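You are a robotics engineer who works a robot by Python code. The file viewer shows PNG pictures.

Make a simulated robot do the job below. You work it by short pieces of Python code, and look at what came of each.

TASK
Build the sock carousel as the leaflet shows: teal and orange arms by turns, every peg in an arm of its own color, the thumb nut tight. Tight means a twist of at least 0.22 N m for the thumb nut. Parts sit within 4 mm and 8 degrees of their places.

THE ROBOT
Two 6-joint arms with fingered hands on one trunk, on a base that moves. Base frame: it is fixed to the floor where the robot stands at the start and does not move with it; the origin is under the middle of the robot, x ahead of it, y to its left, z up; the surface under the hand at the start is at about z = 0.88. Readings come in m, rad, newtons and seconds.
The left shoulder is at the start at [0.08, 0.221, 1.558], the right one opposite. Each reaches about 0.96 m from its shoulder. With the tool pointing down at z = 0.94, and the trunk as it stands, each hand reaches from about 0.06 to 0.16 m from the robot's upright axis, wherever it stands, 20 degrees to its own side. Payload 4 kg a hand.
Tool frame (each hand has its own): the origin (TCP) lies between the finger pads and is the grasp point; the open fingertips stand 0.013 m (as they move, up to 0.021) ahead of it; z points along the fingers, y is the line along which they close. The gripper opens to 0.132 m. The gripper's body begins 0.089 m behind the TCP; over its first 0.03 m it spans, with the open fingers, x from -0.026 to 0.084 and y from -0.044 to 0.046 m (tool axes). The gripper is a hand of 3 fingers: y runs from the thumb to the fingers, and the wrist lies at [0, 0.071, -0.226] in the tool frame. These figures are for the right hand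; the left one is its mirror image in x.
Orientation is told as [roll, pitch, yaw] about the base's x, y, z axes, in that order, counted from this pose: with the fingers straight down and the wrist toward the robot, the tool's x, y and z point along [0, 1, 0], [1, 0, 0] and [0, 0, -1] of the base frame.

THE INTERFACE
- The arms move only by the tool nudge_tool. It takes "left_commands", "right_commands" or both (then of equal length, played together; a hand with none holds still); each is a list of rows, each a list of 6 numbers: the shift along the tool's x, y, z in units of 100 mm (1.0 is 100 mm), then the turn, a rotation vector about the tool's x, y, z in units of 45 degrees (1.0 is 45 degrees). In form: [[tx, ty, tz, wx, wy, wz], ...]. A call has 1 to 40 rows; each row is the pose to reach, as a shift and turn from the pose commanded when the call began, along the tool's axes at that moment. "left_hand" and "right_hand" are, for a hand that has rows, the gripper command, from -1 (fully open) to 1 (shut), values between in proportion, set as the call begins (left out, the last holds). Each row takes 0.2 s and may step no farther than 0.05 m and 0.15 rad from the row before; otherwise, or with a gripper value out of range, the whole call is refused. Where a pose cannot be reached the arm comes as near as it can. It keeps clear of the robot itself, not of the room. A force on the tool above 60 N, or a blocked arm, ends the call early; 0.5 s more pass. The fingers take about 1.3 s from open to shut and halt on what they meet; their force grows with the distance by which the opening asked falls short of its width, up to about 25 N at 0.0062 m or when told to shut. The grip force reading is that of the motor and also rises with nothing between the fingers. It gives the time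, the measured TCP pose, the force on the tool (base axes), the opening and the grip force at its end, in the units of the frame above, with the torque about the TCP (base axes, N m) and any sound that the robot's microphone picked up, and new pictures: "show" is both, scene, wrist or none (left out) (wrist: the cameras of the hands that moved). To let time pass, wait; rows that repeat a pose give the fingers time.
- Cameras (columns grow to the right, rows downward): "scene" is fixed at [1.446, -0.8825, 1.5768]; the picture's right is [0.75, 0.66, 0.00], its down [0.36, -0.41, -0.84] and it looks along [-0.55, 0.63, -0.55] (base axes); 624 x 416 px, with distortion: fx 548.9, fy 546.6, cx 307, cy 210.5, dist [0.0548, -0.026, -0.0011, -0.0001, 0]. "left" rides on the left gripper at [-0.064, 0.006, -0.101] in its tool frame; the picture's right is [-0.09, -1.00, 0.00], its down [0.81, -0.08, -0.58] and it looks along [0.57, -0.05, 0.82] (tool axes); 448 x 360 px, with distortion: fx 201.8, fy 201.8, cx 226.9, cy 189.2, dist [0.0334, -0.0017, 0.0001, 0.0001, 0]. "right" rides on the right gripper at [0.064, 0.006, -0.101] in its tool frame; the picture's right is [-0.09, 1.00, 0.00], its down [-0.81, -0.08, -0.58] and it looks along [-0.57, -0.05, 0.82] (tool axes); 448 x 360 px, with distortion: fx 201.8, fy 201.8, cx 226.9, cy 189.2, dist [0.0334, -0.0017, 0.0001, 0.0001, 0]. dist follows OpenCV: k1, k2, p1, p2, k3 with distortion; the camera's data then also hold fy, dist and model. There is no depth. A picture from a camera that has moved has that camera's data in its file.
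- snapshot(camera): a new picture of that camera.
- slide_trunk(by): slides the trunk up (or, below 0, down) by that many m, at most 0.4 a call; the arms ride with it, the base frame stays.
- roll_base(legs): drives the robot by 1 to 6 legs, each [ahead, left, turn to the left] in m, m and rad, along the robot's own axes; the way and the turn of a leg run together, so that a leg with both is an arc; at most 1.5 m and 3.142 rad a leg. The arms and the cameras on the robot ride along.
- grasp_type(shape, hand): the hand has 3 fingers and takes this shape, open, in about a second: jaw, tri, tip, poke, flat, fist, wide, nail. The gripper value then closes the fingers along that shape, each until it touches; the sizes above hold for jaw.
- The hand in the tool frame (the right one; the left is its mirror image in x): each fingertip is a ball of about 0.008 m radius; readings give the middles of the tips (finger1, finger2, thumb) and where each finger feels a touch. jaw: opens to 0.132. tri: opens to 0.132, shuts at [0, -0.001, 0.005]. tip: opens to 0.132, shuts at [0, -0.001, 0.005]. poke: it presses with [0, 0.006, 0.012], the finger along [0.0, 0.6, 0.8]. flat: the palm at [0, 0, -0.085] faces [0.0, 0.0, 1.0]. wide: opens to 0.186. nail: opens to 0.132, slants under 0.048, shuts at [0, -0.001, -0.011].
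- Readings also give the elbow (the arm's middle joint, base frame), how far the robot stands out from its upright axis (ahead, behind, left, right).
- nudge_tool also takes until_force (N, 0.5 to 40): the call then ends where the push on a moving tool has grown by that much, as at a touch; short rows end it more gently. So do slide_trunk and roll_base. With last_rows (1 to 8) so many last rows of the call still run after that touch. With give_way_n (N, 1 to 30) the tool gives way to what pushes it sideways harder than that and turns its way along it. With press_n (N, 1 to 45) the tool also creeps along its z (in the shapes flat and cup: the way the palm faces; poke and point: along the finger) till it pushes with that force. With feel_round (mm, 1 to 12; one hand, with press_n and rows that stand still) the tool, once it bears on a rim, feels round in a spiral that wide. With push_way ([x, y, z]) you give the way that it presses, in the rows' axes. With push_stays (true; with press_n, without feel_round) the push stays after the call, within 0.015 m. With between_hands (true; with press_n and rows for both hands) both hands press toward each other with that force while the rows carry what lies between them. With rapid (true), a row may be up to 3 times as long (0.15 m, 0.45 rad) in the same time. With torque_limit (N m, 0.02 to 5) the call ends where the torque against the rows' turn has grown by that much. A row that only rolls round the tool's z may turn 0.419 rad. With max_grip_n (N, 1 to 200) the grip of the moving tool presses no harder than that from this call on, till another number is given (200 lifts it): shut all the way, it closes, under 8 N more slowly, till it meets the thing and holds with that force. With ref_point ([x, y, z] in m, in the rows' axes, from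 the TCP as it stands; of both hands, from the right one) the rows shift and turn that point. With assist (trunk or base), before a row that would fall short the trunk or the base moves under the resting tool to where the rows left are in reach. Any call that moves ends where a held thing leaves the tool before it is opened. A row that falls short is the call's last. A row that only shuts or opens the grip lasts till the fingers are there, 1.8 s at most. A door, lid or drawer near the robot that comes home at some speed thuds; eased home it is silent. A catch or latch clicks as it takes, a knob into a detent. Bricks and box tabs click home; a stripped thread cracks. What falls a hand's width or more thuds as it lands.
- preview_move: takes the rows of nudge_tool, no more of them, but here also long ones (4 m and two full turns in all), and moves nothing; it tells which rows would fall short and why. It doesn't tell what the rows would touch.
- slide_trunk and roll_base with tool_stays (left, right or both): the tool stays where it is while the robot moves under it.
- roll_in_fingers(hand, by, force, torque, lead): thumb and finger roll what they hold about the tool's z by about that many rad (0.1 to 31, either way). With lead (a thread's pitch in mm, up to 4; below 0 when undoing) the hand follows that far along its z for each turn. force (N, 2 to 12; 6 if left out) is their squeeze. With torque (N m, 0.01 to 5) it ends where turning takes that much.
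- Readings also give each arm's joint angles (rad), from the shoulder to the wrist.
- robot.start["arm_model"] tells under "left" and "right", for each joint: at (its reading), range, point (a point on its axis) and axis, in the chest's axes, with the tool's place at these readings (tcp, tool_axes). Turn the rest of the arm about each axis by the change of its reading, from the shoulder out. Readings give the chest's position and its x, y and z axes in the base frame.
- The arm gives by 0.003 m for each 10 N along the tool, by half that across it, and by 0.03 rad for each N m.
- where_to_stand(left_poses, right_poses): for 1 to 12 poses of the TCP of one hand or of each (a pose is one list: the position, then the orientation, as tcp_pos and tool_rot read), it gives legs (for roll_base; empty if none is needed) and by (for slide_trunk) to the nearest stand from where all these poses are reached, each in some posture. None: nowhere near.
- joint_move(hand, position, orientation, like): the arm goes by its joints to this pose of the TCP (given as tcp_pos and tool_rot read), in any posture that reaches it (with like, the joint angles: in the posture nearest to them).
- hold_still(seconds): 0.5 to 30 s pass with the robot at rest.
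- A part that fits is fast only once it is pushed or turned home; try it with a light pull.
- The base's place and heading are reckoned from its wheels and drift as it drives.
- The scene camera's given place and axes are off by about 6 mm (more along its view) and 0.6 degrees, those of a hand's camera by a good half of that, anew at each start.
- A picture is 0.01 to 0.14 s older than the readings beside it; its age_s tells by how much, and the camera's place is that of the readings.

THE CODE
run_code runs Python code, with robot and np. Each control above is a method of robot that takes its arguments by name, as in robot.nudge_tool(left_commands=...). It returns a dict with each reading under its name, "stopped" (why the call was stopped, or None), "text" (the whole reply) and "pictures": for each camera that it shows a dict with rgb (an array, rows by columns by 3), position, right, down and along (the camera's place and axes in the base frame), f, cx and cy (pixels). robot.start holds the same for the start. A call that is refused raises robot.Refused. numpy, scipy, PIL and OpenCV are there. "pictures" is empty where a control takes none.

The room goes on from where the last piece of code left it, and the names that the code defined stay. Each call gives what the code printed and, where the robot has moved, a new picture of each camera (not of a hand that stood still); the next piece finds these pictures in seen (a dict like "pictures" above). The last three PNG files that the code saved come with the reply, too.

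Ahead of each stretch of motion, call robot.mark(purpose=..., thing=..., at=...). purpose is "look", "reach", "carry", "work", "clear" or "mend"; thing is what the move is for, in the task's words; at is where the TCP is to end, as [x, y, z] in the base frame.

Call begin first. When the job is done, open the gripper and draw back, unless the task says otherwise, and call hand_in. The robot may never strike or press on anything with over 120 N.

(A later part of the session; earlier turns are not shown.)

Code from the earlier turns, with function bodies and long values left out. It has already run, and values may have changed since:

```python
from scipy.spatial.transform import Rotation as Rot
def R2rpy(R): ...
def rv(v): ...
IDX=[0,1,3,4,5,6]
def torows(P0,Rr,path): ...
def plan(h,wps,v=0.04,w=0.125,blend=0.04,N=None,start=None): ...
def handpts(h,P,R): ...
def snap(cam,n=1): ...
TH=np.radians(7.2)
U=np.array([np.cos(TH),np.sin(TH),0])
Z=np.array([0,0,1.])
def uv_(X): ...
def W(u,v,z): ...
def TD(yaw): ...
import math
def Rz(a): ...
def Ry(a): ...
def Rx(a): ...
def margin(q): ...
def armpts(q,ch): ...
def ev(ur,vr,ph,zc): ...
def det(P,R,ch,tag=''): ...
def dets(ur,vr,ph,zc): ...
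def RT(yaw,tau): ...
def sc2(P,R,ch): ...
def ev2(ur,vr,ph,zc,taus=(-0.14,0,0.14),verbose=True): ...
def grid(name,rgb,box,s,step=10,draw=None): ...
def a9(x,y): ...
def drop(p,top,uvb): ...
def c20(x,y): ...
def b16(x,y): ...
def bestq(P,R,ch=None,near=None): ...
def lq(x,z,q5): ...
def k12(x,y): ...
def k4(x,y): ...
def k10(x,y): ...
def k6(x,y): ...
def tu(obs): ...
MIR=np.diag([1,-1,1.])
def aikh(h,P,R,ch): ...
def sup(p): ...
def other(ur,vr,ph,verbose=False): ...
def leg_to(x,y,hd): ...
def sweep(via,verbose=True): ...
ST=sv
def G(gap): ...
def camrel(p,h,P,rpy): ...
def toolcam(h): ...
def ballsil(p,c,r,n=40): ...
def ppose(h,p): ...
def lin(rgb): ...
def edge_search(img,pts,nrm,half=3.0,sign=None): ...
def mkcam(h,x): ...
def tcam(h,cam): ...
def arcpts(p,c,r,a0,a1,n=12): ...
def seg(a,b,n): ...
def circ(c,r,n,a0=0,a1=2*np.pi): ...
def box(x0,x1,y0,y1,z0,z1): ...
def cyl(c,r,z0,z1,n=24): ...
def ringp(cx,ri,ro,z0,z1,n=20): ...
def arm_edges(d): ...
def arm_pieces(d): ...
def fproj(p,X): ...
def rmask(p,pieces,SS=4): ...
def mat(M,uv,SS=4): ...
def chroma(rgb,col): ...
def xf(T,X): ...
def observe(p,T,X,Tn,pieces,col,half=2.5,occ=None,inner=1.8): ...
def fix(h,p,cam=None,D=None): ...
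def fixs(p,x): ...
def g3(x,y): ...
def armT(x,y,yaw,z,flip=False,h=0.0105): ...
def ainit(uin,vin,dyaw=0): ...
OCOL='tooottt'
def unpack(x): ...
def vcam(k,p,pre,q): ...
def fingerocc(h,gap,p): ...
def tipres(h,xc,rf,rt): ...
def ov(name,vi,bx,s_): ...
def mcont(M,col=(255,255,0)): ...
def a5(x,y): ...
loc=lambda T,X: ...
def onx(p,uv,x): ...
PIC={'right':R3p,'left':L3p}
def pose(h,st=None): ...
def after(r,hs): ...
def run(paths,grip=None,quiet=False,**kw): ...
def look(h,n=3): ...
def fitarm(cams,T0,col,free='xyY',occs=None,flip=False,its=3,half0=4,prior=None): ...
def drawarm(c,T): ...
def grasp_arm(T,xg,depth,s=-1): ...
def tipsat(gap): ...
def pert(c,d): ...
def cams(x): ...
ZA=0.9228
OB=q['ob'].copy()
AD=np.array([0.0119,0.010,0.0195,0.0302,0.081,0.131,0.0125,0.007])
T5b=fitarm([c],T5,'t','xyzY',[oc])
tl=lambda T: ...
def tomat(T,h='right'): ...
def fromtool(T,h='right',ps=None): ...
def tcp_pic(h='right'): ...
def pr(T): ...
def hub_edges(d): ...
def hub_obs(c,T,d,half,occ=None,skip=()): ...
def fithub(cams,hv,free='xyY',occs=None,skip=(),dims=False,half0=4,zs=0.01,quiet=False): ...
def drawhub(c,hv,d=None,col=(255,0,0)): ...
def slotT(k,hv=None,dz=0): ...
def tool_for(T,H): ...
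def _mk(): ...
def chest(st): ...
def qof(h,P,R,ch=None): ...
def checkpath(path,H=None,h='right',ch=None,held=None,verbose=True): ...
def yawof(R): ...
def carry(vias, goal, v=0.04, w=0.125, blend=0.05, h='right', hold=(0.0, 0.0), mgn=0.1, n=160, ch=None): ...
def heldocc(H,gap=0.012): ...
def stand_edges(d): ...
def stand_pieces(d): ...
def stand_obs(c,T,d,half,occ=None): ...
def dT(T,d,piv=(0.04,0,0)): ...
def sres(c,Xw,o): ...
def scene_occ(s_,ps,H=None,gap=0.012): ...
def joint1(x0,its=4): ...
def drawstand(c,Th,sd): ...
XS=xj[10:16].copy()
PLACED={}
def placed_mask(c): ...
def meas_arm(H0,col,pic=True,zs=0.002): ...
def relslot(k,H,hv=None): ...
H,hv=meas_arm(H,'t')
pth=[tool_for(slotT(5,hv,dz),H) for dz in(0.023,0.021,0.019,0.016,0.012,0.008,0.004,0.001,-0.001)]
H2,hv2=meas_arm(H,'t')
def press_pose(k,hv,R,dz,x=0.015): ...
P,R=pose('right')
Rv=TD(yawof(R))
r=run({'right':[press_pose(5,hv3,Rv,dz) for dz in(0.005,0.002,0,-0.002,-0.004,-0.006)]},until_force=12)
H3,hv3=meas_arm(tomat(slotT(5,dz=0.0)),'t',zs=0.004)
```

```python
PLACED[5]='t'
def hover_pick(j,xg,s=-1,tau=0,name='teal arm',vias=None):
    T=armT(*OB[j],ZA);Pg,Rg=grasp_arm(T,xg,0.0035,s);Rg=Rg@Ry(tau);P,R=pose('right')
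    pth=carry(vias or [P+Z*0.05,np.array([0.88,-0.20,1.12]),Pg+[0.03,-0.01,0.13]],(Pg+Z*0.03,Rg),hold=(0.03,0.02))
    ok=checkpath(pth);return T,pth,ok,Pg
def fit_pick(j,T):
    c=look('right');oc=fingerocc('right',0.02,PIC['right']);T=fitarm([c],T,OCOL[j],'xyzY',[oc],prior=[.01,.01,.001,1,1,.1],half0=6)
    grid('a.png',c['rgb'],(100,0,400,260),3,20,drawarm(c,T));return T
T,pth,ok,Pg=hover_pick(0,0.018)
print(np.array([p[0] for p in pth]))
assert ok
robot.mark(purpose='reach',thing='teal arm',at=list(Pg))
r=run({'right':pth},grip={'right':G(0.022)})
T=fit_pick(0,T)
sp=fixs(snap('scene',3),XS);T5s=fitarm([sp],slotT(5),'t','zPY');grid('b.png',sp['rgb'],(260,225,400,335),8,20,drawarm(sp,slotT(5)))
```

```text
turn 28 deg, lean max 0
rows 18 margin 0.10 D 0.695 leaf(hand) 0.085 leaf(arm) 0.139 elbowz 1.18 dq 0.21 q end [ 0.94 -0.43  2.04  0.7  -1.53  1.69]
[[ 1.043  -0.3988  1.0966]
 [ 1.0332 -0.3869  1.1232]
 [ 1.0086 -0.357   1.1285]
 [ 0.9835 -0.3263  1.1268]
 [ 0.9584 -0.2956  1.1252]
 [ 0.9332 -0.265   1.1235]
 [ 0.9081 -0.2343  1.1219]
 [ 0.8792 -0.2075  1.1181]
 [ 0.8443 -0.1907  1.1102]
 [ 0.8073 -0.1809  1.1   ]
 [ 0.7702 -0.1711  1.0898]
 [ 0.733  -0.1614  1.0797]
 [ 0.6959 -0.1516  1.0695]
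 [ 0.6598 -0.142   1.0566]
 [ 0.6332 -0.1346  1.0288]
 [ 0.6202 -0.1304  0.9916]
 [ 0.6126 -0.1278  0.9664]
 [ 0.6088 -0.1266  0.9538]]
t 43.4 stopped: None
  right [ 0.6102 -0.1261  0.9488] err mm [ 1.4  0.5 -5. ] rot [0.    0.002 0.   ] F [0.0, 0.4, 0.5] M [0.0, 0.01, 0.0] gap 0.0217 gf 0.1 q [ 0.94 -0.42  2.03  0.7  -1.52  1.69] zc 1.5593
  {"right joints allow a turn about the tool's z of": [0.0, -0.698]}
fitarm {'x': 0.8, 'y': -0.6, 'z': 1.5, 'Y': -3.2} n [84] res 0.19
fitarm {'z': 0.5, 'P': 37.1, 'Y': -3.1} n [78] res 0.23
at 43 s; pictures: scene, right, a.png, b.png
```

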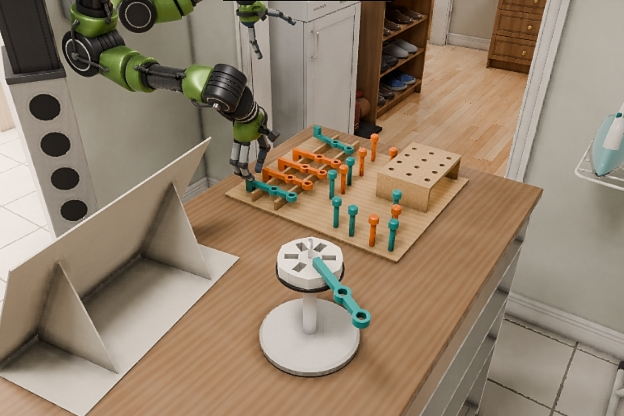

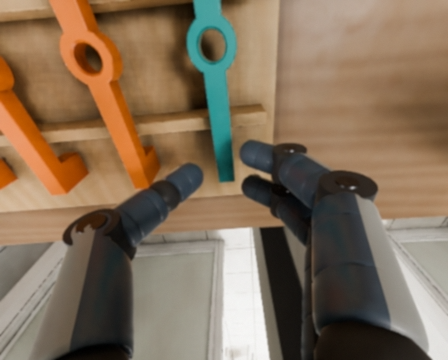

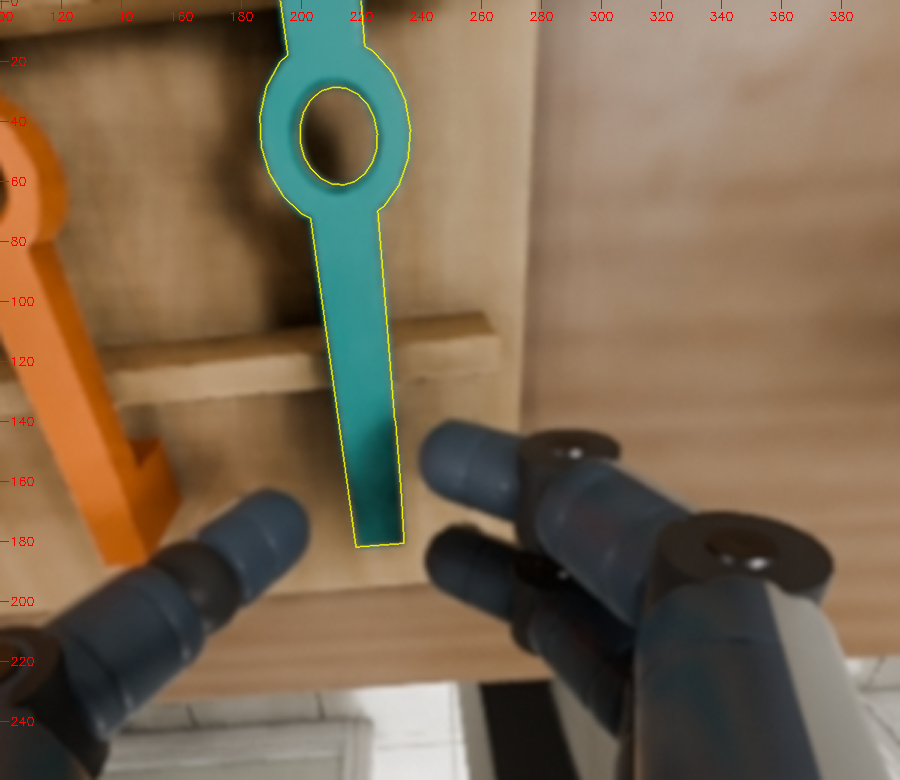

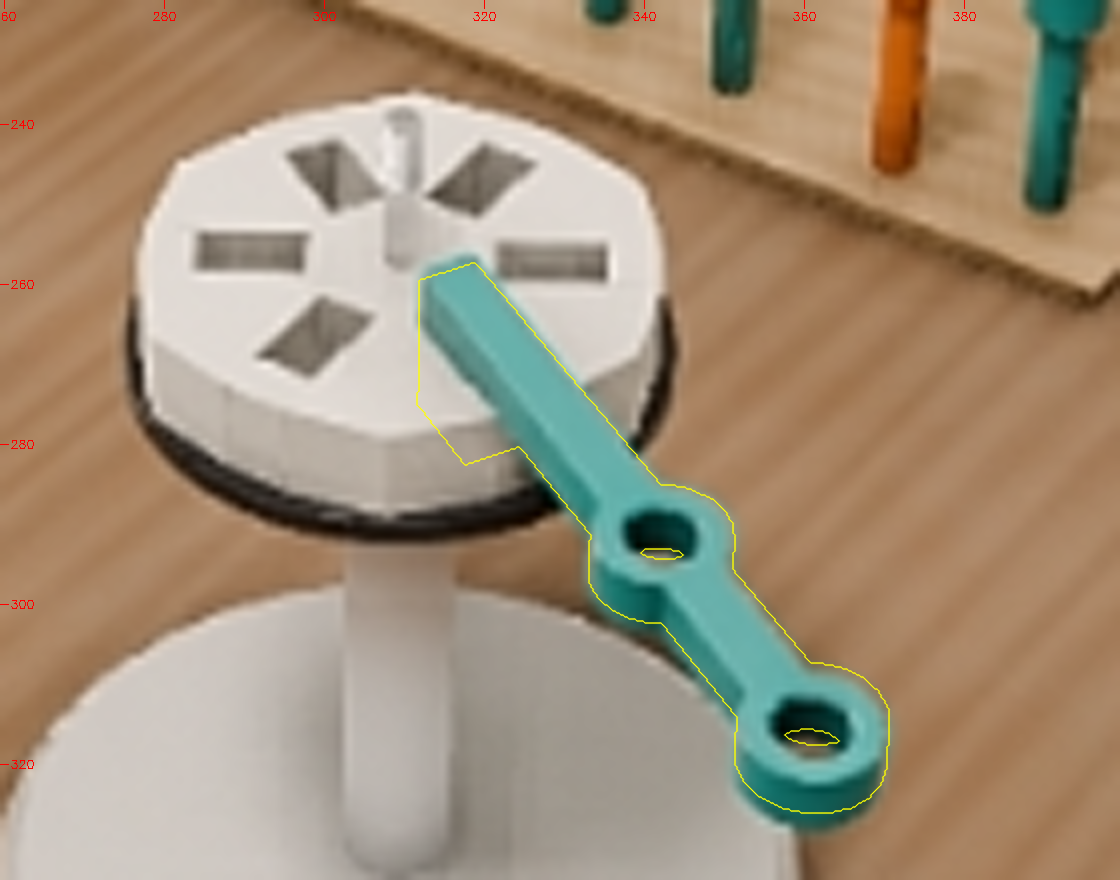

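```python
def grab_arm(T,xg,s=-1,tau=0,depth=0.0032,name='teal arm'):
    Pg,Rg=grasp_arm(T,xg,depth,s);Rg=Rg@Ry(tau);Pg=Pg+Rg@[0,0.0007,0]
    r=run({'right':plan('right',[(Pg,Rg)],v=0.008)},until_force=4)
    P,R=pose('right');H0=tomat(T);print('arm in tool before closing',(H0[0]*1000).round(1))
    return H0
def close_here(n=20):
    r=run({'right':[pose('right')]*2},grip={'right':1},max_grip_n=n);return r
H0=grab_arm(T,0.018)
r=close_here()
c=look('right');oc=fingerocc('right',0.012,PIC['right'])
H=fitarm([tcp_pic()],H0,'t','xyzRPY',[oc],prior=[.003,.003,.002,.05,.03,.03]);print(pr(H))
goal=tool_for(slotT(3,dz=0.03),H);P,R=pose('right')
pth=carry([P+Z*0.11,np.array([0.85,-0.15,1.14]),np.array([0.96,-0.30,1.16]),goal[0]+Z*0.05],goal,hold=(0.05,0.03));print(checkpath(pth,H))
for p in pth:print(p[0],R2rpy(p[1]).round(2),xf(p,xf(H,np.array([0.14,0,-0.01]))))
```

```text
t 45.1 stopped: None
  right [ 0.6092 -0.1274  0.9259] err mm [-0.6  0.3  0.3] rot [ 0.003 -0.001 -0.003] F [0.2, 0.1, -0.4] M [0.0, -0.01, -0.03] gap 0.0217 gf 0.0 q [ 0.95 -0.42  1.96  0.7  -1.47  1.64] zc 1.5593
  {"right joints allow a turn about the tool's z of": [0.0, -0.873]}
arm in tool before closing [-17.4  -0.3   1.6]
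t 46.5 stopped: None
  right [ 0.6092 -0.1275  0.926 ] err mm [-0.  -0.1  0.1] rot [ 0.001 -0.002 -0.001] F [-0.4, 0.3, -0.1] M [0.01, 0.02, -0.01] gap 0.0085 gf 20.2 q [ 0.95 -0.42  1.96  0.7  -1.47  1.64] zc 1.5593
  {'left_mean force': [0.01, -0.17, 0.09], 'right_mean force': [-0.06, -0.06, 0.05], 'right_touch': [[0.0116, 0.0062, 0.0045], [-0.0115, 0.0065, 0.0051], [-0.0001, -0.0062, 0.0038]], "right joints allow a turn about the tool's z of": [0.0, -0.873]}
fitarm {'x': -0.4, 'y': -0.3, 'z': 0.6, 'R': 34.4, 'P': 6.2, 'Y': -3.7} n [60] res 0.28
(array([-17.8,  -0.2,   0.7]), array([ 1.8 , -0.45,  0.06]))
turn 211 deg, lean max 52
rows 40 margin 0.11 D 0.601 leaf(hand) 0.085 leaf(arm) 0.136 elbowz 1.17 dq 0.15 q end [ 1.37  0.51  1.38 -0.43 -1.39 -2.46]
True
[ 0.6092 -0.1275  0.9418] [ 0.02  0.01 -1.46] [ 0.7306 -0.1132  0.932 ]
[ 0.6092 -0.1275  0.9707] [ 0.09  0.04 -1.46] [ 0.7309 -0.113   0.9703]
[ 0.6092 -0.1275  0.9918] [ 0.19  0.07 -1.39] [ 0.7294 -0.106   1.0034]
[ 0.6114 -0.1277  1.012 ] [ 0.28  0.08 -1.3 ] [ 0.7279 -0.0968  1.0347]
[ 0.6181 -0.1283  1.028 ] [ 0.38  0.06 -1.22] [ 0.7292 -0.0894  1.0624]
[ 0.6282 -0.1293  1.0403] [ 0.48  0.03 -1.14] [ 0.7323 -0.0831  1.0859]
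[ 0.6418 -0.1305  1.0498] [ 0.56 -0.03 -1.07] [ 0.7372 -0.0765  1.1046]
[ 0.6573 -0.132   1.0568] [ 0.63 -0.1  -1.  ] [ 0.743  -0.0694  1.1183]
[ 0.6731 -0.1335  1.0636] [ 0.67 -0.19 -0.94] [ 0.7483 -0.062   1.129 ]
[ 0.6889 -0.1349  1.0704] [ 0.7  -0.29 -0.87] [ 0.7532 -0.0545  1.1371]
[ 0.7047 -0.1364  1.0773] [ 0.71 -0.39 -0.8 ] [ 0.7581 -0.0472  1.1423]
[ 0.7204 -0.1379  1.0841] [ 0.7  -0.49 -0.73] [ 0.7631 -0.0403  1.1449]
[ 0.736  -0.1394  1.0908] [ 0.66 -0.59 -0.64] [ 0.7683 -0.0343  1.1453]
[ 0.7515 -0.1408  1.0975] [ 0.61 -0.68 -0.54] [ 0.7737 -0.0294  1.1437]
[ 0.7669 -0.1422  1.1041] [ 0.52 -0.76 -0.41] [ 0.7793 -0.0258  1.1405]
[ 0.7821 -0.1437  1.1107] [ 0.41 -0.83 -0.26] [ 0.7853 -0.0237  1.1361]
[ 0.7973 -0.1451  1.1172] [ 0.27 -0.88 -0.09] [ 0.7914 -0.0233  1.1308]
[ 0.8124 -0.1465  1.1237] [ 0.12 -0.91  0.1 ] [ 0.7978 -0.0247  1.1251]
[ 0.8272 -0.1494  1.1298] [-0.05 -0.91  0.3 ] [ 0.8045 -0.0294  1.1185]
[ 0.8412 -0.1548  1.1351] [-0.22 -0.89  0.5 ] [ 0.8113 -0.0383  1.111 ]
[ 0.854  -0.1628  1.1393] [-0.37 -0.85  0.68] [ 0.8177 -0.0515  1.1026]
[ 0.8655 -0.1728  1.1425] [-0.51 -0.8   0.84] [ 0.8234 -0.0685  1.0936]
[ 0.8753 -0.1845  1.1446] [-0.61 -0.72  0.97] [ 0.828  -0.0888  1.0843]
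[ 0.8845 -0.197   1.1463] [-0.69 -0.63  1.08] [ 0.8321 -0.1114  1.0758]
[ 0.8938 -0.2097  1.148 ] [-0.74 -0.53  1.17] [ 0.8363 -0.1354  1.0691]
[ 0.9032 -0.2225  1.1497] [-0.77 -0.43  1.25] [ 0.8404 -0.1607  1.0643]
[ 0.9126 -0.2354  1.1514] [-0.78 -0.32  1.32] [ 0.8442 -0.1869  1.0619]
[ 0.9221 -0.2484  1.1531] [-0.77 -0.22  1.38] [ 0.8476 -0.2134  1.0622]
[ 0.9316 -0.2612  1.1548] [-0.73 -0.13  1.44] [ 0.8504 -0.2397  1.0654]
[ 0.9406 -0.2741  1.1564] [-0.67 -0.04  1.51] [ 0.8528 -0.2654  1.0712]
[ 0.9485 -0.2871  1.1573] [-0.6   0.02  1.58] [ 0.8541 -0.2902  1.0791]
[ 0.9551 -0.3002  1.1577] [-0.51  0.07  1.66] [ 0.8549 -0.3141  1.0883]
[ 0.9607 -0.3138  1.1574] [-0.41  0.1   1.74] [ 0.856  -0.3378  1.0982]
[ 0.9655 -0.3287  1.1565] [-0.31  0.11  1.83] [ 0.8581 -0.3626  1.1078]
[ 0.9693 -0.3449  1.1549] [-0.22  0.1   1.92] [ 0.8613 -0.3887  1.1166]
[ 0.973  -0.3629  1.1528] [-0.14  0.08  2.01] [ 0.8664 -0.4165  1.1244]
[ 0.977  -0.3822  1.1483] [-0.06  0.04  2.11] [ 0.8737 -0.4453  1.1286]
[ 0.9805 -0.3994  1.1342] [-0.01 -0.02  2.2 ] [ 0.8822 -0.4717  1.1218]
[ 0.982  -0.4065  1.1111] [ 0.01 -0.03  2.23] [ 0.8856 -0.4816  1.1002]
[ 0.9821 -0.4067  1.0979] [ 0.01 -0.03  2.23] [ 0.8857 -0.4818  1.087 ]
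at 46 s; pictures: scene, right
```

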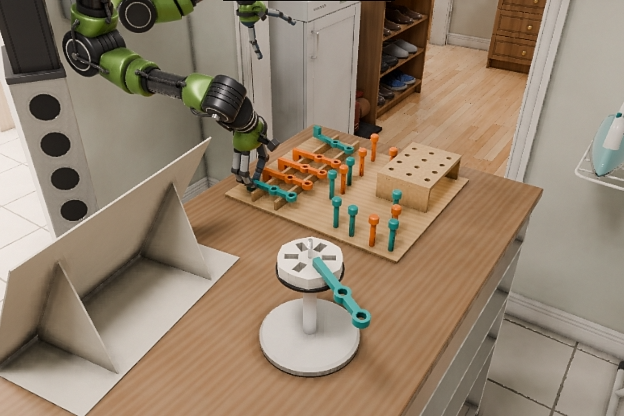

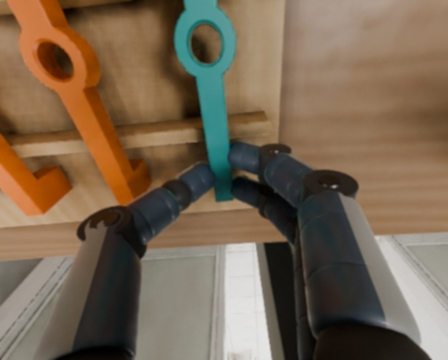

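```python
robot.mark(purpose='carry',thing='teal arm',at=list(tool_for(slotT(3),H)[0]))
r=run({'right':pth})
H,hv=meas_arm(H,'t');relslot(3,H,hv)
```

```text
t 47.3 stopped: None
  right [ 0.6074 -0.1284  0.9539] err mm [-374.6  278.3 -143.9] rot [-0.02  -0.085  2.593] F [-0.6, 0.9, -0.7] M [0.02, -0.02, 0.04] gap 0.0085 gf 19.9 q [ 0.96 -0.46  2.06  0.72 -1.49  1.64] zc 1.5585
  {'right_touch': [[0.0123, 0.0056, 0.0052], [-0.0119, 0.0063, 0.0058], [0.0005, -0.0054, 0.0032]], 'right hand out of reach, approached as far as the arm can': "row 2 (row 2: the arm would meet the robot's body; short by 0.015 m and 0.052 rad)", "right joints allow a turn about the tool's z of": [0.0, -0.698]}
meas n [54, 70, 0, 0, 104, 73] res 0.10 dtool [ 0.4  1.5  0.  -0.   0.1 -0.3] H (array([-18. ,  -0.3,   0.9]), array([ 3.55, -0.92,  0.15])) dhub [0.  0.  3.4]
tenon tip vs seat mm [ 135.2 -457.5 -114.3] rot deg [  3.91   5.58 148.22]
at 47 s; pictures: scene, right, a.png, b.png
```

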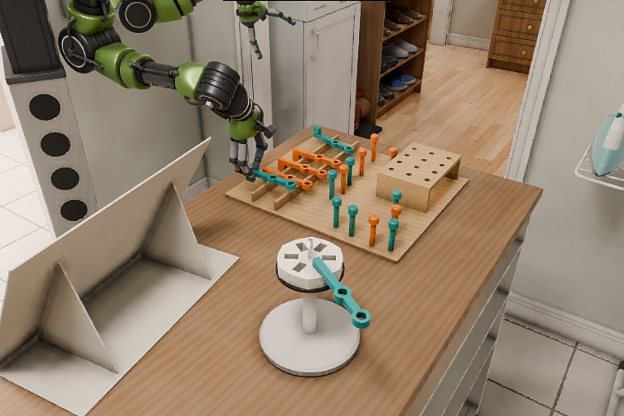

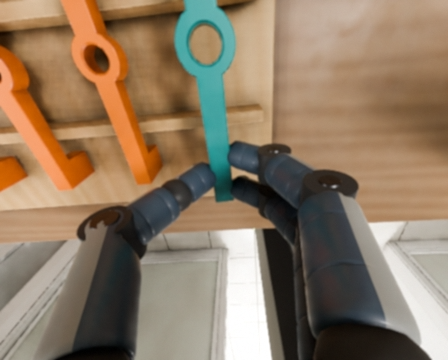

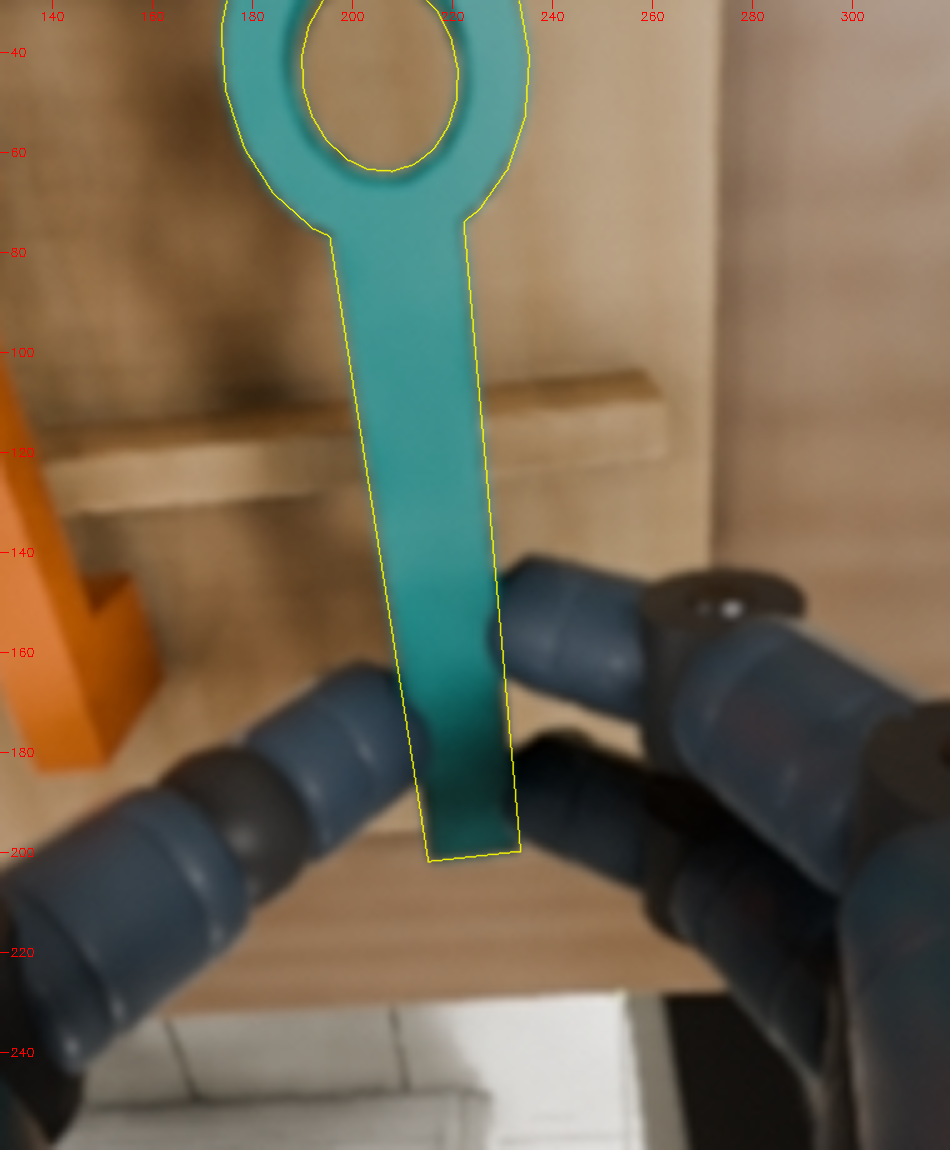

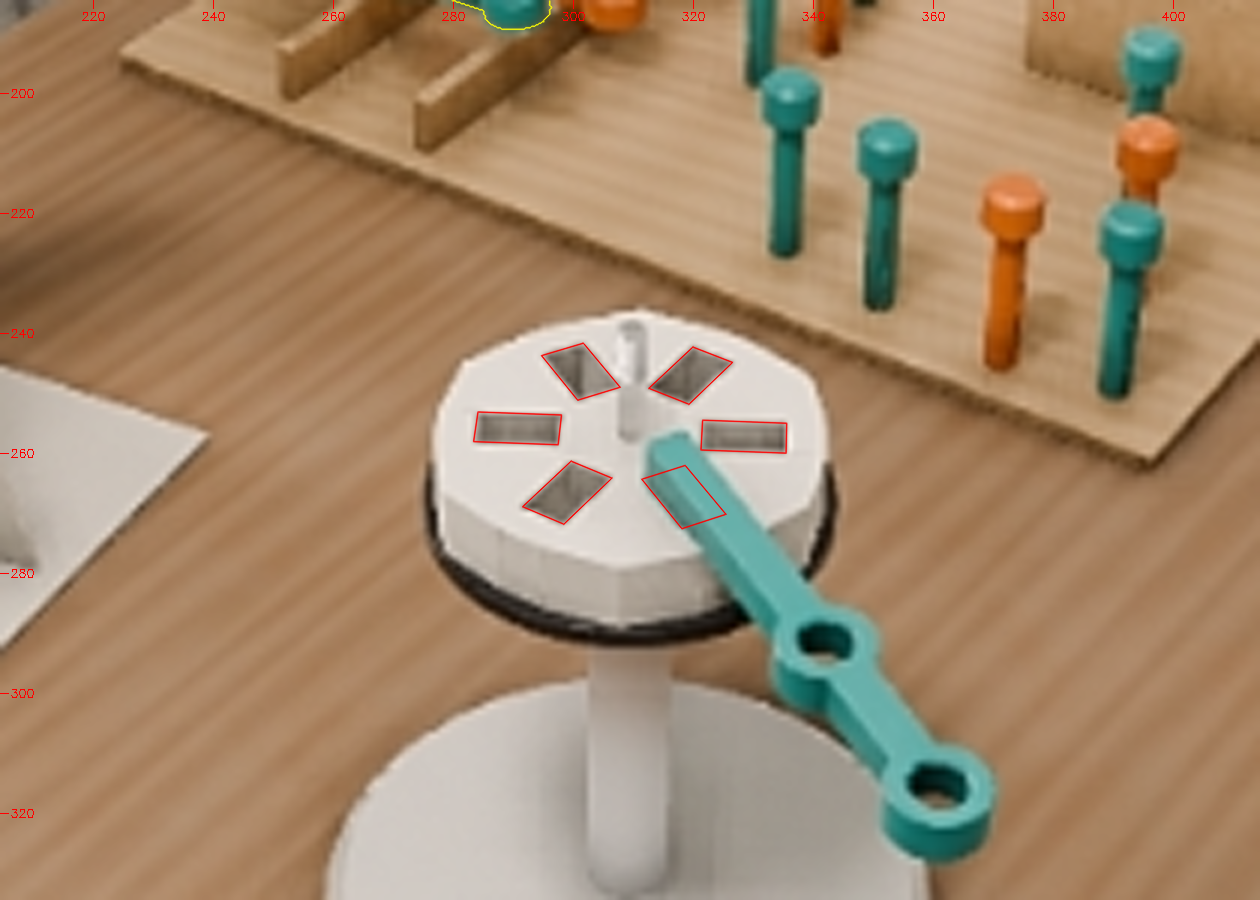

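```python
def prev(paths):
    t=robot.preview_move(**{h+'_commands':[[float(v) for v in row] for row in torows(*pose(h),p)] for h,p in paths.items()})['text'];ok='every row is in reach' in t
    if not ok:print(t)
    return ok
def chunks(path):
    n=int(np.ceil(len(path)/40));k=int(np.ceil(len(path)/n));return [path[i:i+k] for i in range(0,len(path),k)]
goal=tool_for(slotT(3,dz=0.03),H);P,R=pose('right')
pth=carry([P+[0.05,-0.005,0.07],np.array([0.88,-0.14,1.12]),np.array([0.98,-0.29,1.15]),goal[0]+Z*0.045],goal,hold=(0.07,0.03),w=0.135,mgn=0.06);print(checkpath(pth,H))
print(min(qof('right',*p)[0][1] for p in pth),len(pth))
tips=np.array([xf(p,xf(H,np.array([0.14,0,-0.01]))) for p in pth]);print(tips[::3])
print(len(pth)<=40 and prev({'right':pth}))
```

```text
turn 212 deg, lean max 48
rows 37 margin 0.08 D 0.606 leaf(hand) 0.087 leaf(arm) 0.136 elbowz 1.18 dq 0.15 q end [ 1.38  0.53  1.36 -0.41 -1.41 -2.47]
True
-0.44351027354068095 37
[[ 0.7383 -0.1132  0.9599]
 [ 0.7873 -0.1041  1.0544]
 [ 0.8115 -0.0767  1.1066]
 [ 0.8256 -0.0483  1.1333]
 [ 0.8381 -0.0257  1.1346]
 [ 0.851  -0.0188  1.1203]
 [ 0.8613 -0.0495  1.095 ]
 [ 0.8658 -0.1118  1.0678]
 [ 0.8712 -0.189   1.0567]
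 [ 0.873  -0.2693  1.0716]
 [ 0.8697 -0.3469  1.1022]
 [ 0.8765 -0.4366  1.1267]
 [ 0.8857 -0.4818  1.087 ]]
right hand would fall short: row 30 (row 30: joint 5 at its end (1 is at the shoulder); short by 0.013 m and 5.568 rad; another posture of the arm reaches the last pose; with assist the robot looks for a place from which the rows are in reach)
right fingertips at the last pose, as now bent (base frame): [[0.967, -0.403, 1.095], [0.986, -0.388, 1.095], [0.991, -0.414, 1.096]]
False
at 47 s; pictures: scene
```

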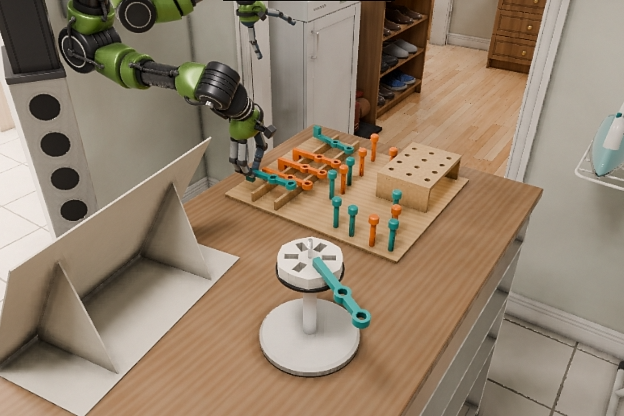

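```python
def torows(P0,Rr,path):
    o=[];pv=np.zeros(3)
    for p,r in path:
        v=Rot.from_matrix(Rr.T@r).as_rotvec();a=np.linalg.norm(v)
        if a>1e-6:
            v2=v*(1-2*np.pi/a)
            if np.linalg.norm(v2-pv)<np.linalg.norm(v-pv):v=v2
        pv=v;o.append(list(np.r_[Rr.T@(p-P0)/0.1,v/(np.pi/4)]))
    return o
rw=np.array(torows(*pose('right'),pth));print(np.linalg.norm(np.diff(rw[:,3:],axis=0),axis=1).max()*np.pi/4)
if prev({'right':pth}):
    r=run({'right':pth})
    H,hv=meas_arm(H,'t');relslot(3,H,hv)
```

```text
0.17741363145167696
t 56.0 stopped: None
  right [ 0.983  -0.405   1.0994] err mm [1.1 1.8 1.3] rot [ 0.001 -0.002  0.003] F [-0.3, -0.6, -0.7] M [0.02, 0.0, 0.03] gap 0.0087 gf 19.7 q [ 1.37  0.53  1.38 -0.41 -1.41 -2.48] zc 1.5586
  {'right_touch': [[0.0114, 0.0051, 0.0046], [-0.0118, 0.0063, 0.0041], [0.0001, -0.0057, 0.0032]], "right joints allow a turn about the tool's z of": [1.222, -0.524]}
meas n [56, 83, 13, 59, 87, 66] res 0.13 dtool [-0.5  1.  -0.5 -1.5 -0.7  0.1] H (array([-18. ,  -0.1,   1. ]), array([ 2.82, -0.8 , -0.57])) dhub [ 0.  -0.   2.2]
tenon tip vs seat mm [-2.2 -2.4 30.7] rot deg [-0.6  -0.    0.76]
at 56 s; pictures: scene, right, a.png, b.png
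```

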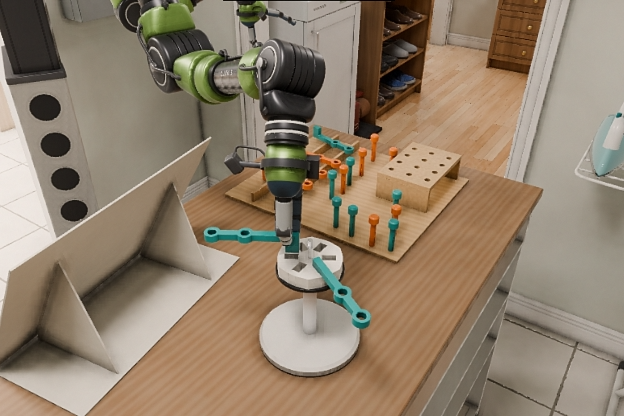

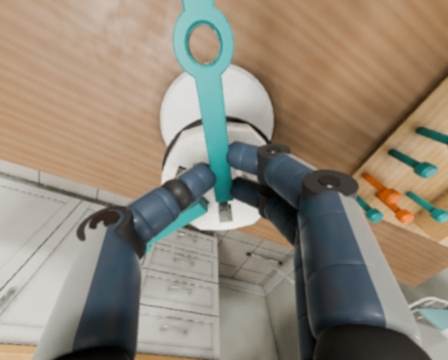

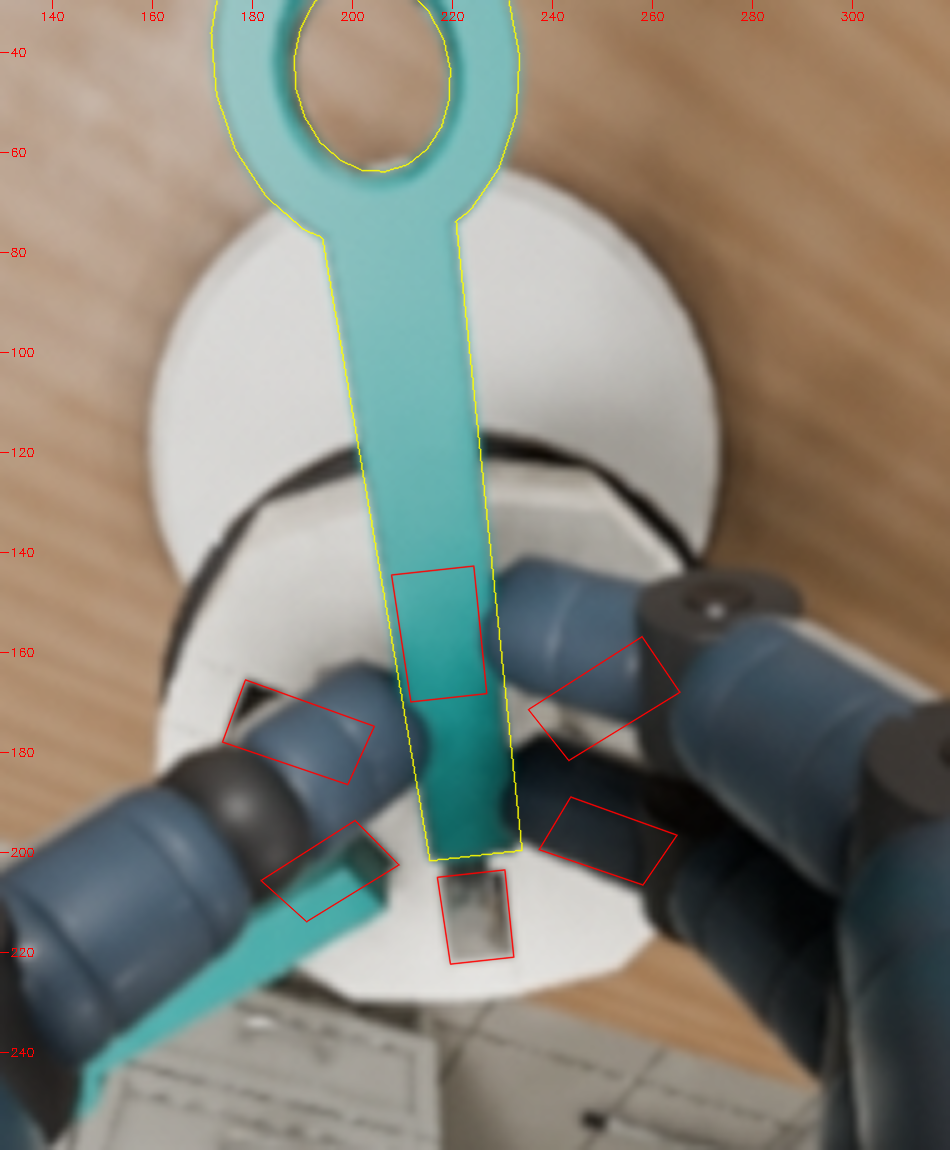

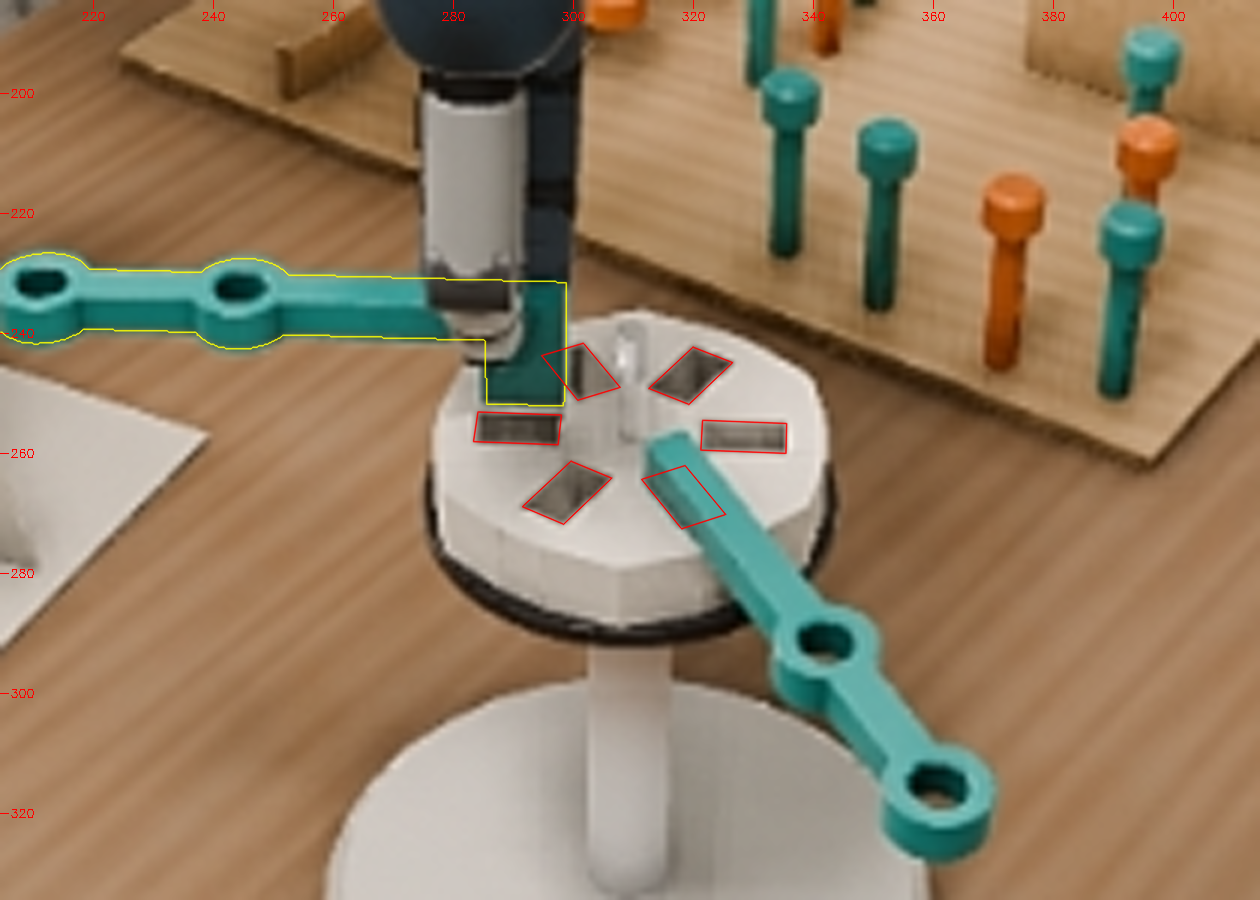

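```python
def insert_arm(k,H,hv,name,col,dzs=(0.027,0.024,0.022,0.020,0.017,0.013,0.009,0.005,0.002,0.0)):
    robot.mark(purpose='work',thing=name,at=list(tool_for(slotT(k,hv),H)[0]))
    r=run({'right':[tool_for(slotT(k,hv,dz),H) for dz in dzs]},until_force=6)
    H2,hv2=meas_arm(H,col);relslot(k,H2,hv2);return H2,hv2
H2,hv2=insert_arm(3,H,hv,'teal arm','t')
```

```text
t 58.3 stopped: None
  right [ 0.9827 -0.407   1.0703] err mm [ 0.8 -0.1  2.1] rot [0.002 0.001 0.002] F [-1.8, 2.0, 2.5] M [-0.02, 0.02, -0.01] gap 0.0088 gf 20.2 q [ 1.38  0.51  1.32 -0.43 -1.34 -2.43] zc 1.5584
  {'right_touch': [[0.0107, 0.006, 0.0056], [-0.0125, 0.0061, 0.005], [-0.0002, -0.007, 0.0038]], "right joints allow a turn about the tool's z of": [1.745, -0.524]}
meas n [55, 63, 21, 55, 58, 57] res 0.12 dtool [ 0.2  0.5  0.  -3.7 -0.8 -0.3] H (array([-17.9,  -0.1,   0.7]), array([ 1.83, -0.9 , -0.56])) dhub [0.  0.  1.2]
tenon tip vs seat mm [-0.9 -0.1  2.4] rot deg [-0.94  0.06  0.15]
at 58 s; pictures: scene, right, a.png, b.png
```

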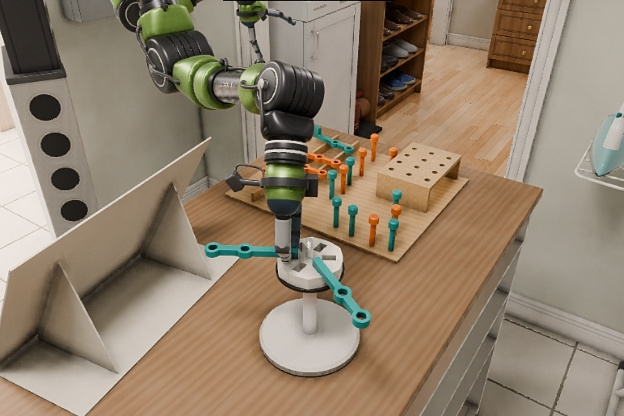

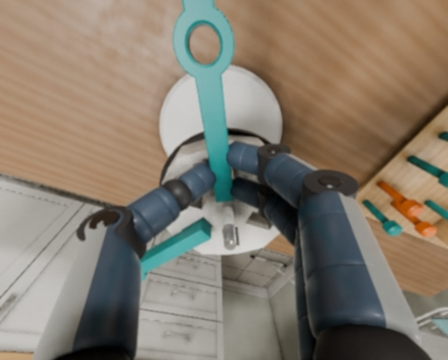

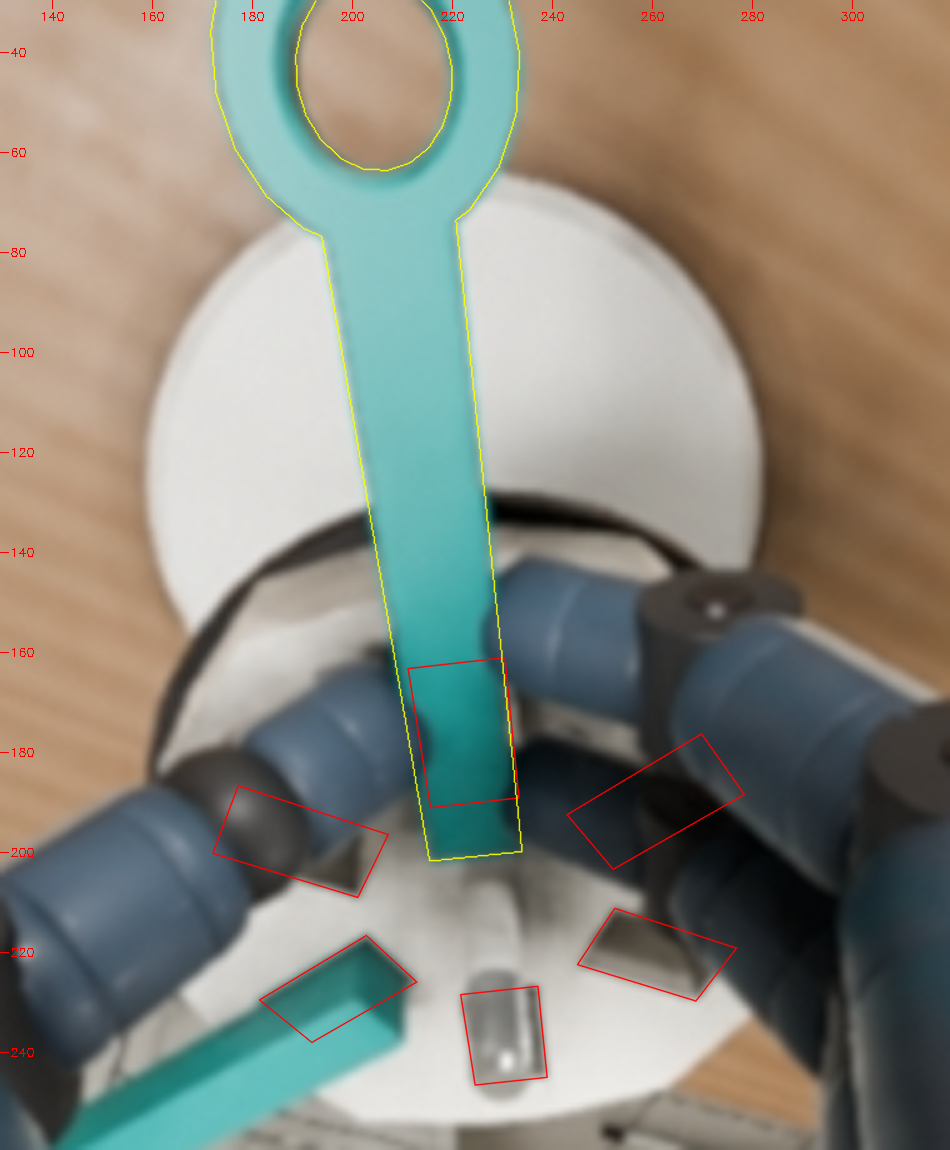

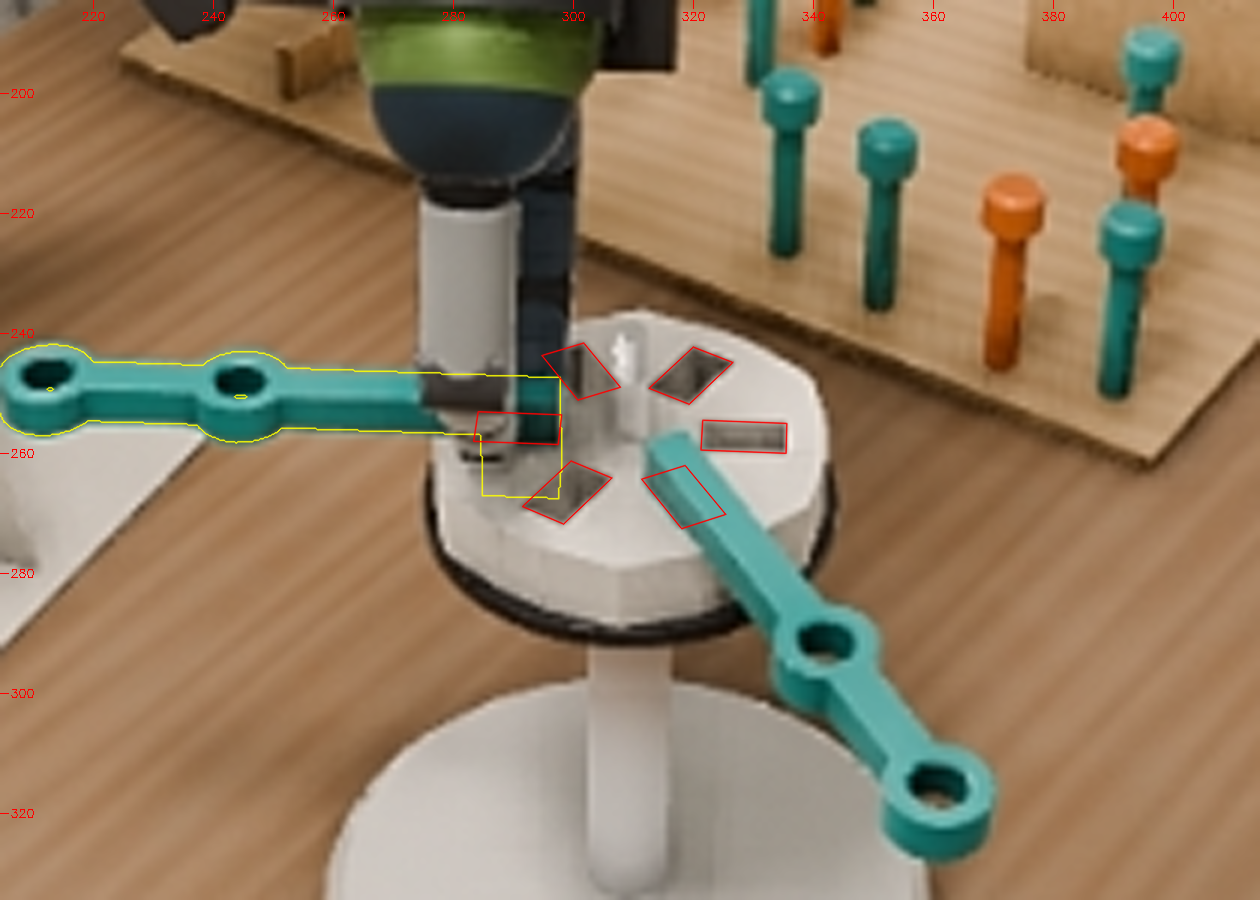

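```python
T5=T5b;yaw5=math.atan2(T5[1][1,0],T5[1][0,0]);ringc=xf(T5,np.array([AD[4],0,-0.005]));print(uv_(ringc),np.degrees(yaw5-TH))
CH=chest(ST)
def chz(z):return (np.r_[CH[0][:2],z],CH[1])
def lgrasp(s,tau):R=TD(yaw5+s*np.pi/2)@Ry(tau);return ringc-R@[0,-0.0005,0.0045],R
for s in(-1,1):
    for tau in(0.0,0.2,0.3):
        P,R=lgrasp(s,tau*-s)
        print(s,tau,'z.u %.2f'%(R[:,2]@U),[(z,)+((q[IDX].round(2).tolist(),round(D,3)) if q is not None else (round(D,3),)) for z in(1.40,1.46,1.5) for q,D in[qof('left',P,R,chz(z))]])
```

```text
[0.6415 0.0836 0.9185] -12.874499421596687
-1 0.0 z.u 0.00 [(1.4, [-0.91, 0.85, 0.73, -0.66, -1.35, -1.87], 0.697), (1.46, 0.721), (1.5, 0.739)]
-1 0.2 z.u 0.19 [(1.4, [-0.88, 0.67, 1.04, -0.59, -1.29, -1.85], 0.66), (1.46, [-0.88, 0.69, 0.85, -0.63, -1.14, -1.74], 0.685), (1.5, [-0.88, 0.73, 0.64, -0.68, -1.02, -1.63], 0.705)]
-1 0.3 z.u 0.29 [(1.4, [-0.87, 0.6, 1.15, -0.56, -1.24, -1.83], 0.643), (1.46, [-0.87, 0.61, 0.97, -0.6, -1.09, -1.72], 0.67), (1.5, [-0.87, 0.63, 0.8, -0.65, -0.98, -1.63], 0.69)]
1 0.0 z.u 0.00 [(1.4, 0.757), (1.46, 0.779), (1.5, 0.796)]
1 0.2 z.u 0.19 [(1.4, 0.723), (1.46, 0.746), (1.5, 0.764)]
1 0.3 z.u 0.29 [(1.4, [-0.67, 0.9, 0.6, 0.72, -1.71, 0.88], 0.707), (1.46, 0.732), (1.5, 0.75)]
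at 58 s; pictures: none, as the robot has not moved
```

```python
PLg,RLg=lgrasp(-1,0.22);HL=(RLg.T@(T5[0]-PLg),RLg.T@T5[1]);qLg=qof('left',PLg,RLg,chz(1.48))[0]
HR=(np.array([0.020,-0.0003,0.0005]),Rz(np.pi)@Rx(np.pi))
qS1=qof('right',*tool_for(slotT(1,dz=0.03),HR))[0];qRn=np.array(ST['right_joint angles']);print(qS1,qLg,qof('right',*tool_for(slotT(1,dz=0.0),HR)))
def armpts_h(h,q,ch):
    if h=='right':return armpts(q,ch)
    return armpts(q,(np.zeros(3),np.eye(3)))@MIR@ch[1].T+ch[0]
def hcost(x,verbose=False):
    T=(x[:3],rv(x[3:6]));c=0;pu=uv_(xf(T,np.array([0.05,0,0])));o={}
    c+=200*(max(0,0.54-pu[0])+max(0,pu[0]-0.68)+max(0,pu[1]-0.13)+max(0,-0.25-pu[1])+max(0,1.04-pu[2])+max(0,pu[2]-1.2))
    for h,Hh in(('left',HL),('right',HR)):
        P,R=tool_for(T,Hh);q,D=qof(h,P,R,CH)
        if q is None:c+=50+100*D;continue
        c+=30*max(0,0.25-margin(q))+30*max(0,-0.3-q[1])+30*max(0,0.45-abs(q[5]))+200*max(0,D-0.68)+100*max(0,1.0-handpts(h,P,R)[:,2].min())+100*max(0,1.08-armpts_h(h,q,CH)[:,2].min())
        c+=np.linalg.norm(q-qLg) if h=='left' else np.linalg.norm(q-qRn)+np.linalg.norm(q-qS1)*1.3
        o[h]=(q[IDX].round(2),round(D,3),uv_(P),uv_(R[:,2]).round(2),uv_(R[:,1]).round(2))
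    if verbose:print(round(c,2),pu,o)
    return c
from scipy.optimize import minimize
rs=np.random.RandomState(1);cand=[np.r_[W(rs.uniform(.52,.68),rs.uniform(-.2,.13),rs.uniform(1.05,1.2)),Rot.random(random_state=rs).as_rotvec()] for i in range(4000)]
cand=sorted(cand,key=hcost)[:8];sols=sorted([minimize(hcost,x,method='Nelder-Mead',options=dict(maxfev=900)).x for x in cand],key=hcost)
for x in sols[:5]:hcost(x,True)
```

```text
[ 1.3733  0.4894  0.      1.4176  0.2245 -1.2464  2.8129] [-0.8786  0.6846  0.      0.7865 -0.6446 -1.0757 -1.692 ] (array([ 1.3732,  0.4732,  0.    ,  1.355 ,  0.2312, -1.1696,  2.794 ]), 0.6065678346013684)
9.36 [0.6464 0.0948 1.1875] {'left': (array([-0.49,  0.77,  0.89,  0.61, -1.47, -1.37]), 0.68, array([0.6668, 0.1186, 1.1903]), array([ 0.7 , -0.68, -0.23]), array([ 0.12, -0.2 ,  0.97])), 'right': (array([ 0.62,  0.11,  1.62,  1.13, -1.76, -1.5 ]), 0.551, array([0.6215, 0.0782, 1.1876]), array([-0.52,  0.82,  0.24]), array([ 0.12, -0.2 ,  0.97]))}
9.36 [0.6408 0.1058 1.1948] {'left': (array([-0.47,  0.78,  0.89,  0.63, -1.5 , -1.37]), 0.68, array([0.6611, 0.1298, 1.197 ]), array([ 0.7 , -0.68, -0.22]), array([ 0.13, -0.18,  0.97])), 'right': (array([ 0.59,  0.11,  1.64,  1.12, -1.76, -1.45]), 0.545, array([0.616 , 0.089 , 1.1954]), array([-0.53,  0.82,  0.22]), array([ 0.13, -0.18,  0.97]))}
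9.38 [0.6177 0.1131 1.2   ] {'left': (array([-0.44,  0.78,  0.89,  0.66, -1.56, -1.46]), 0.68, array([0.6399, 0.1354, 1.2025]), array([ 0.65, -0.74, -0.2 ]), array([ 0.1 , -0.18,  0.98])), 'right': (array([ 0.54,  0.02,  1.78,  1.09, -1.66, -1.37]), 0.511, array([0.5916, 0.0984, 1.2002]), array([-0.46,  0.86,  0.2 ]), array([ 0.1 , -0.18,  0.98]))}
9.4 [0.6115 0.0818 1.1995] {'left': (array([-0.49,  0.8 ,  0.89,  0.59, -1.71, -1.34]), 0.68, array([0.6342, 0.1034, 1.197 ]), array([ 0.58, -0.76, -0.29]), array([ 0.27, -0.15,  0.95])), 'right': (array([ 0.61, -0.05,  1.82,  1.17, -1.76, -1.23]), 0.5, array([0.5855, 0.0679, 1.205 ]), array([-0.4 ,  0.88,  0.25]), array([ 0.27, -0.15,  0.95]))}
9.42 [ 0.6596 -0.0314  1.1515] {'left': (array([-0.71,  0.76,  0.89,  0.46, -1.45, -1.43]), 0.68, array([ 0.6852, -0.0139,  1.157 ]), array([ 0.51, -0.78, -0.37]), array([ 0.08, -0.38,  0.92])), 'right': (array([ 0.95, -0.1 ,  1.62,  1.26, -1.76, -1.73]), 0.55, array([ 0.6314, -0.0414,  1.1501]), array([-0.31,  0.87,  0.39]), array([ 0.08, -0.38,  0.92]))}
at 58 s; pictures: none, as the robot has not moved
```

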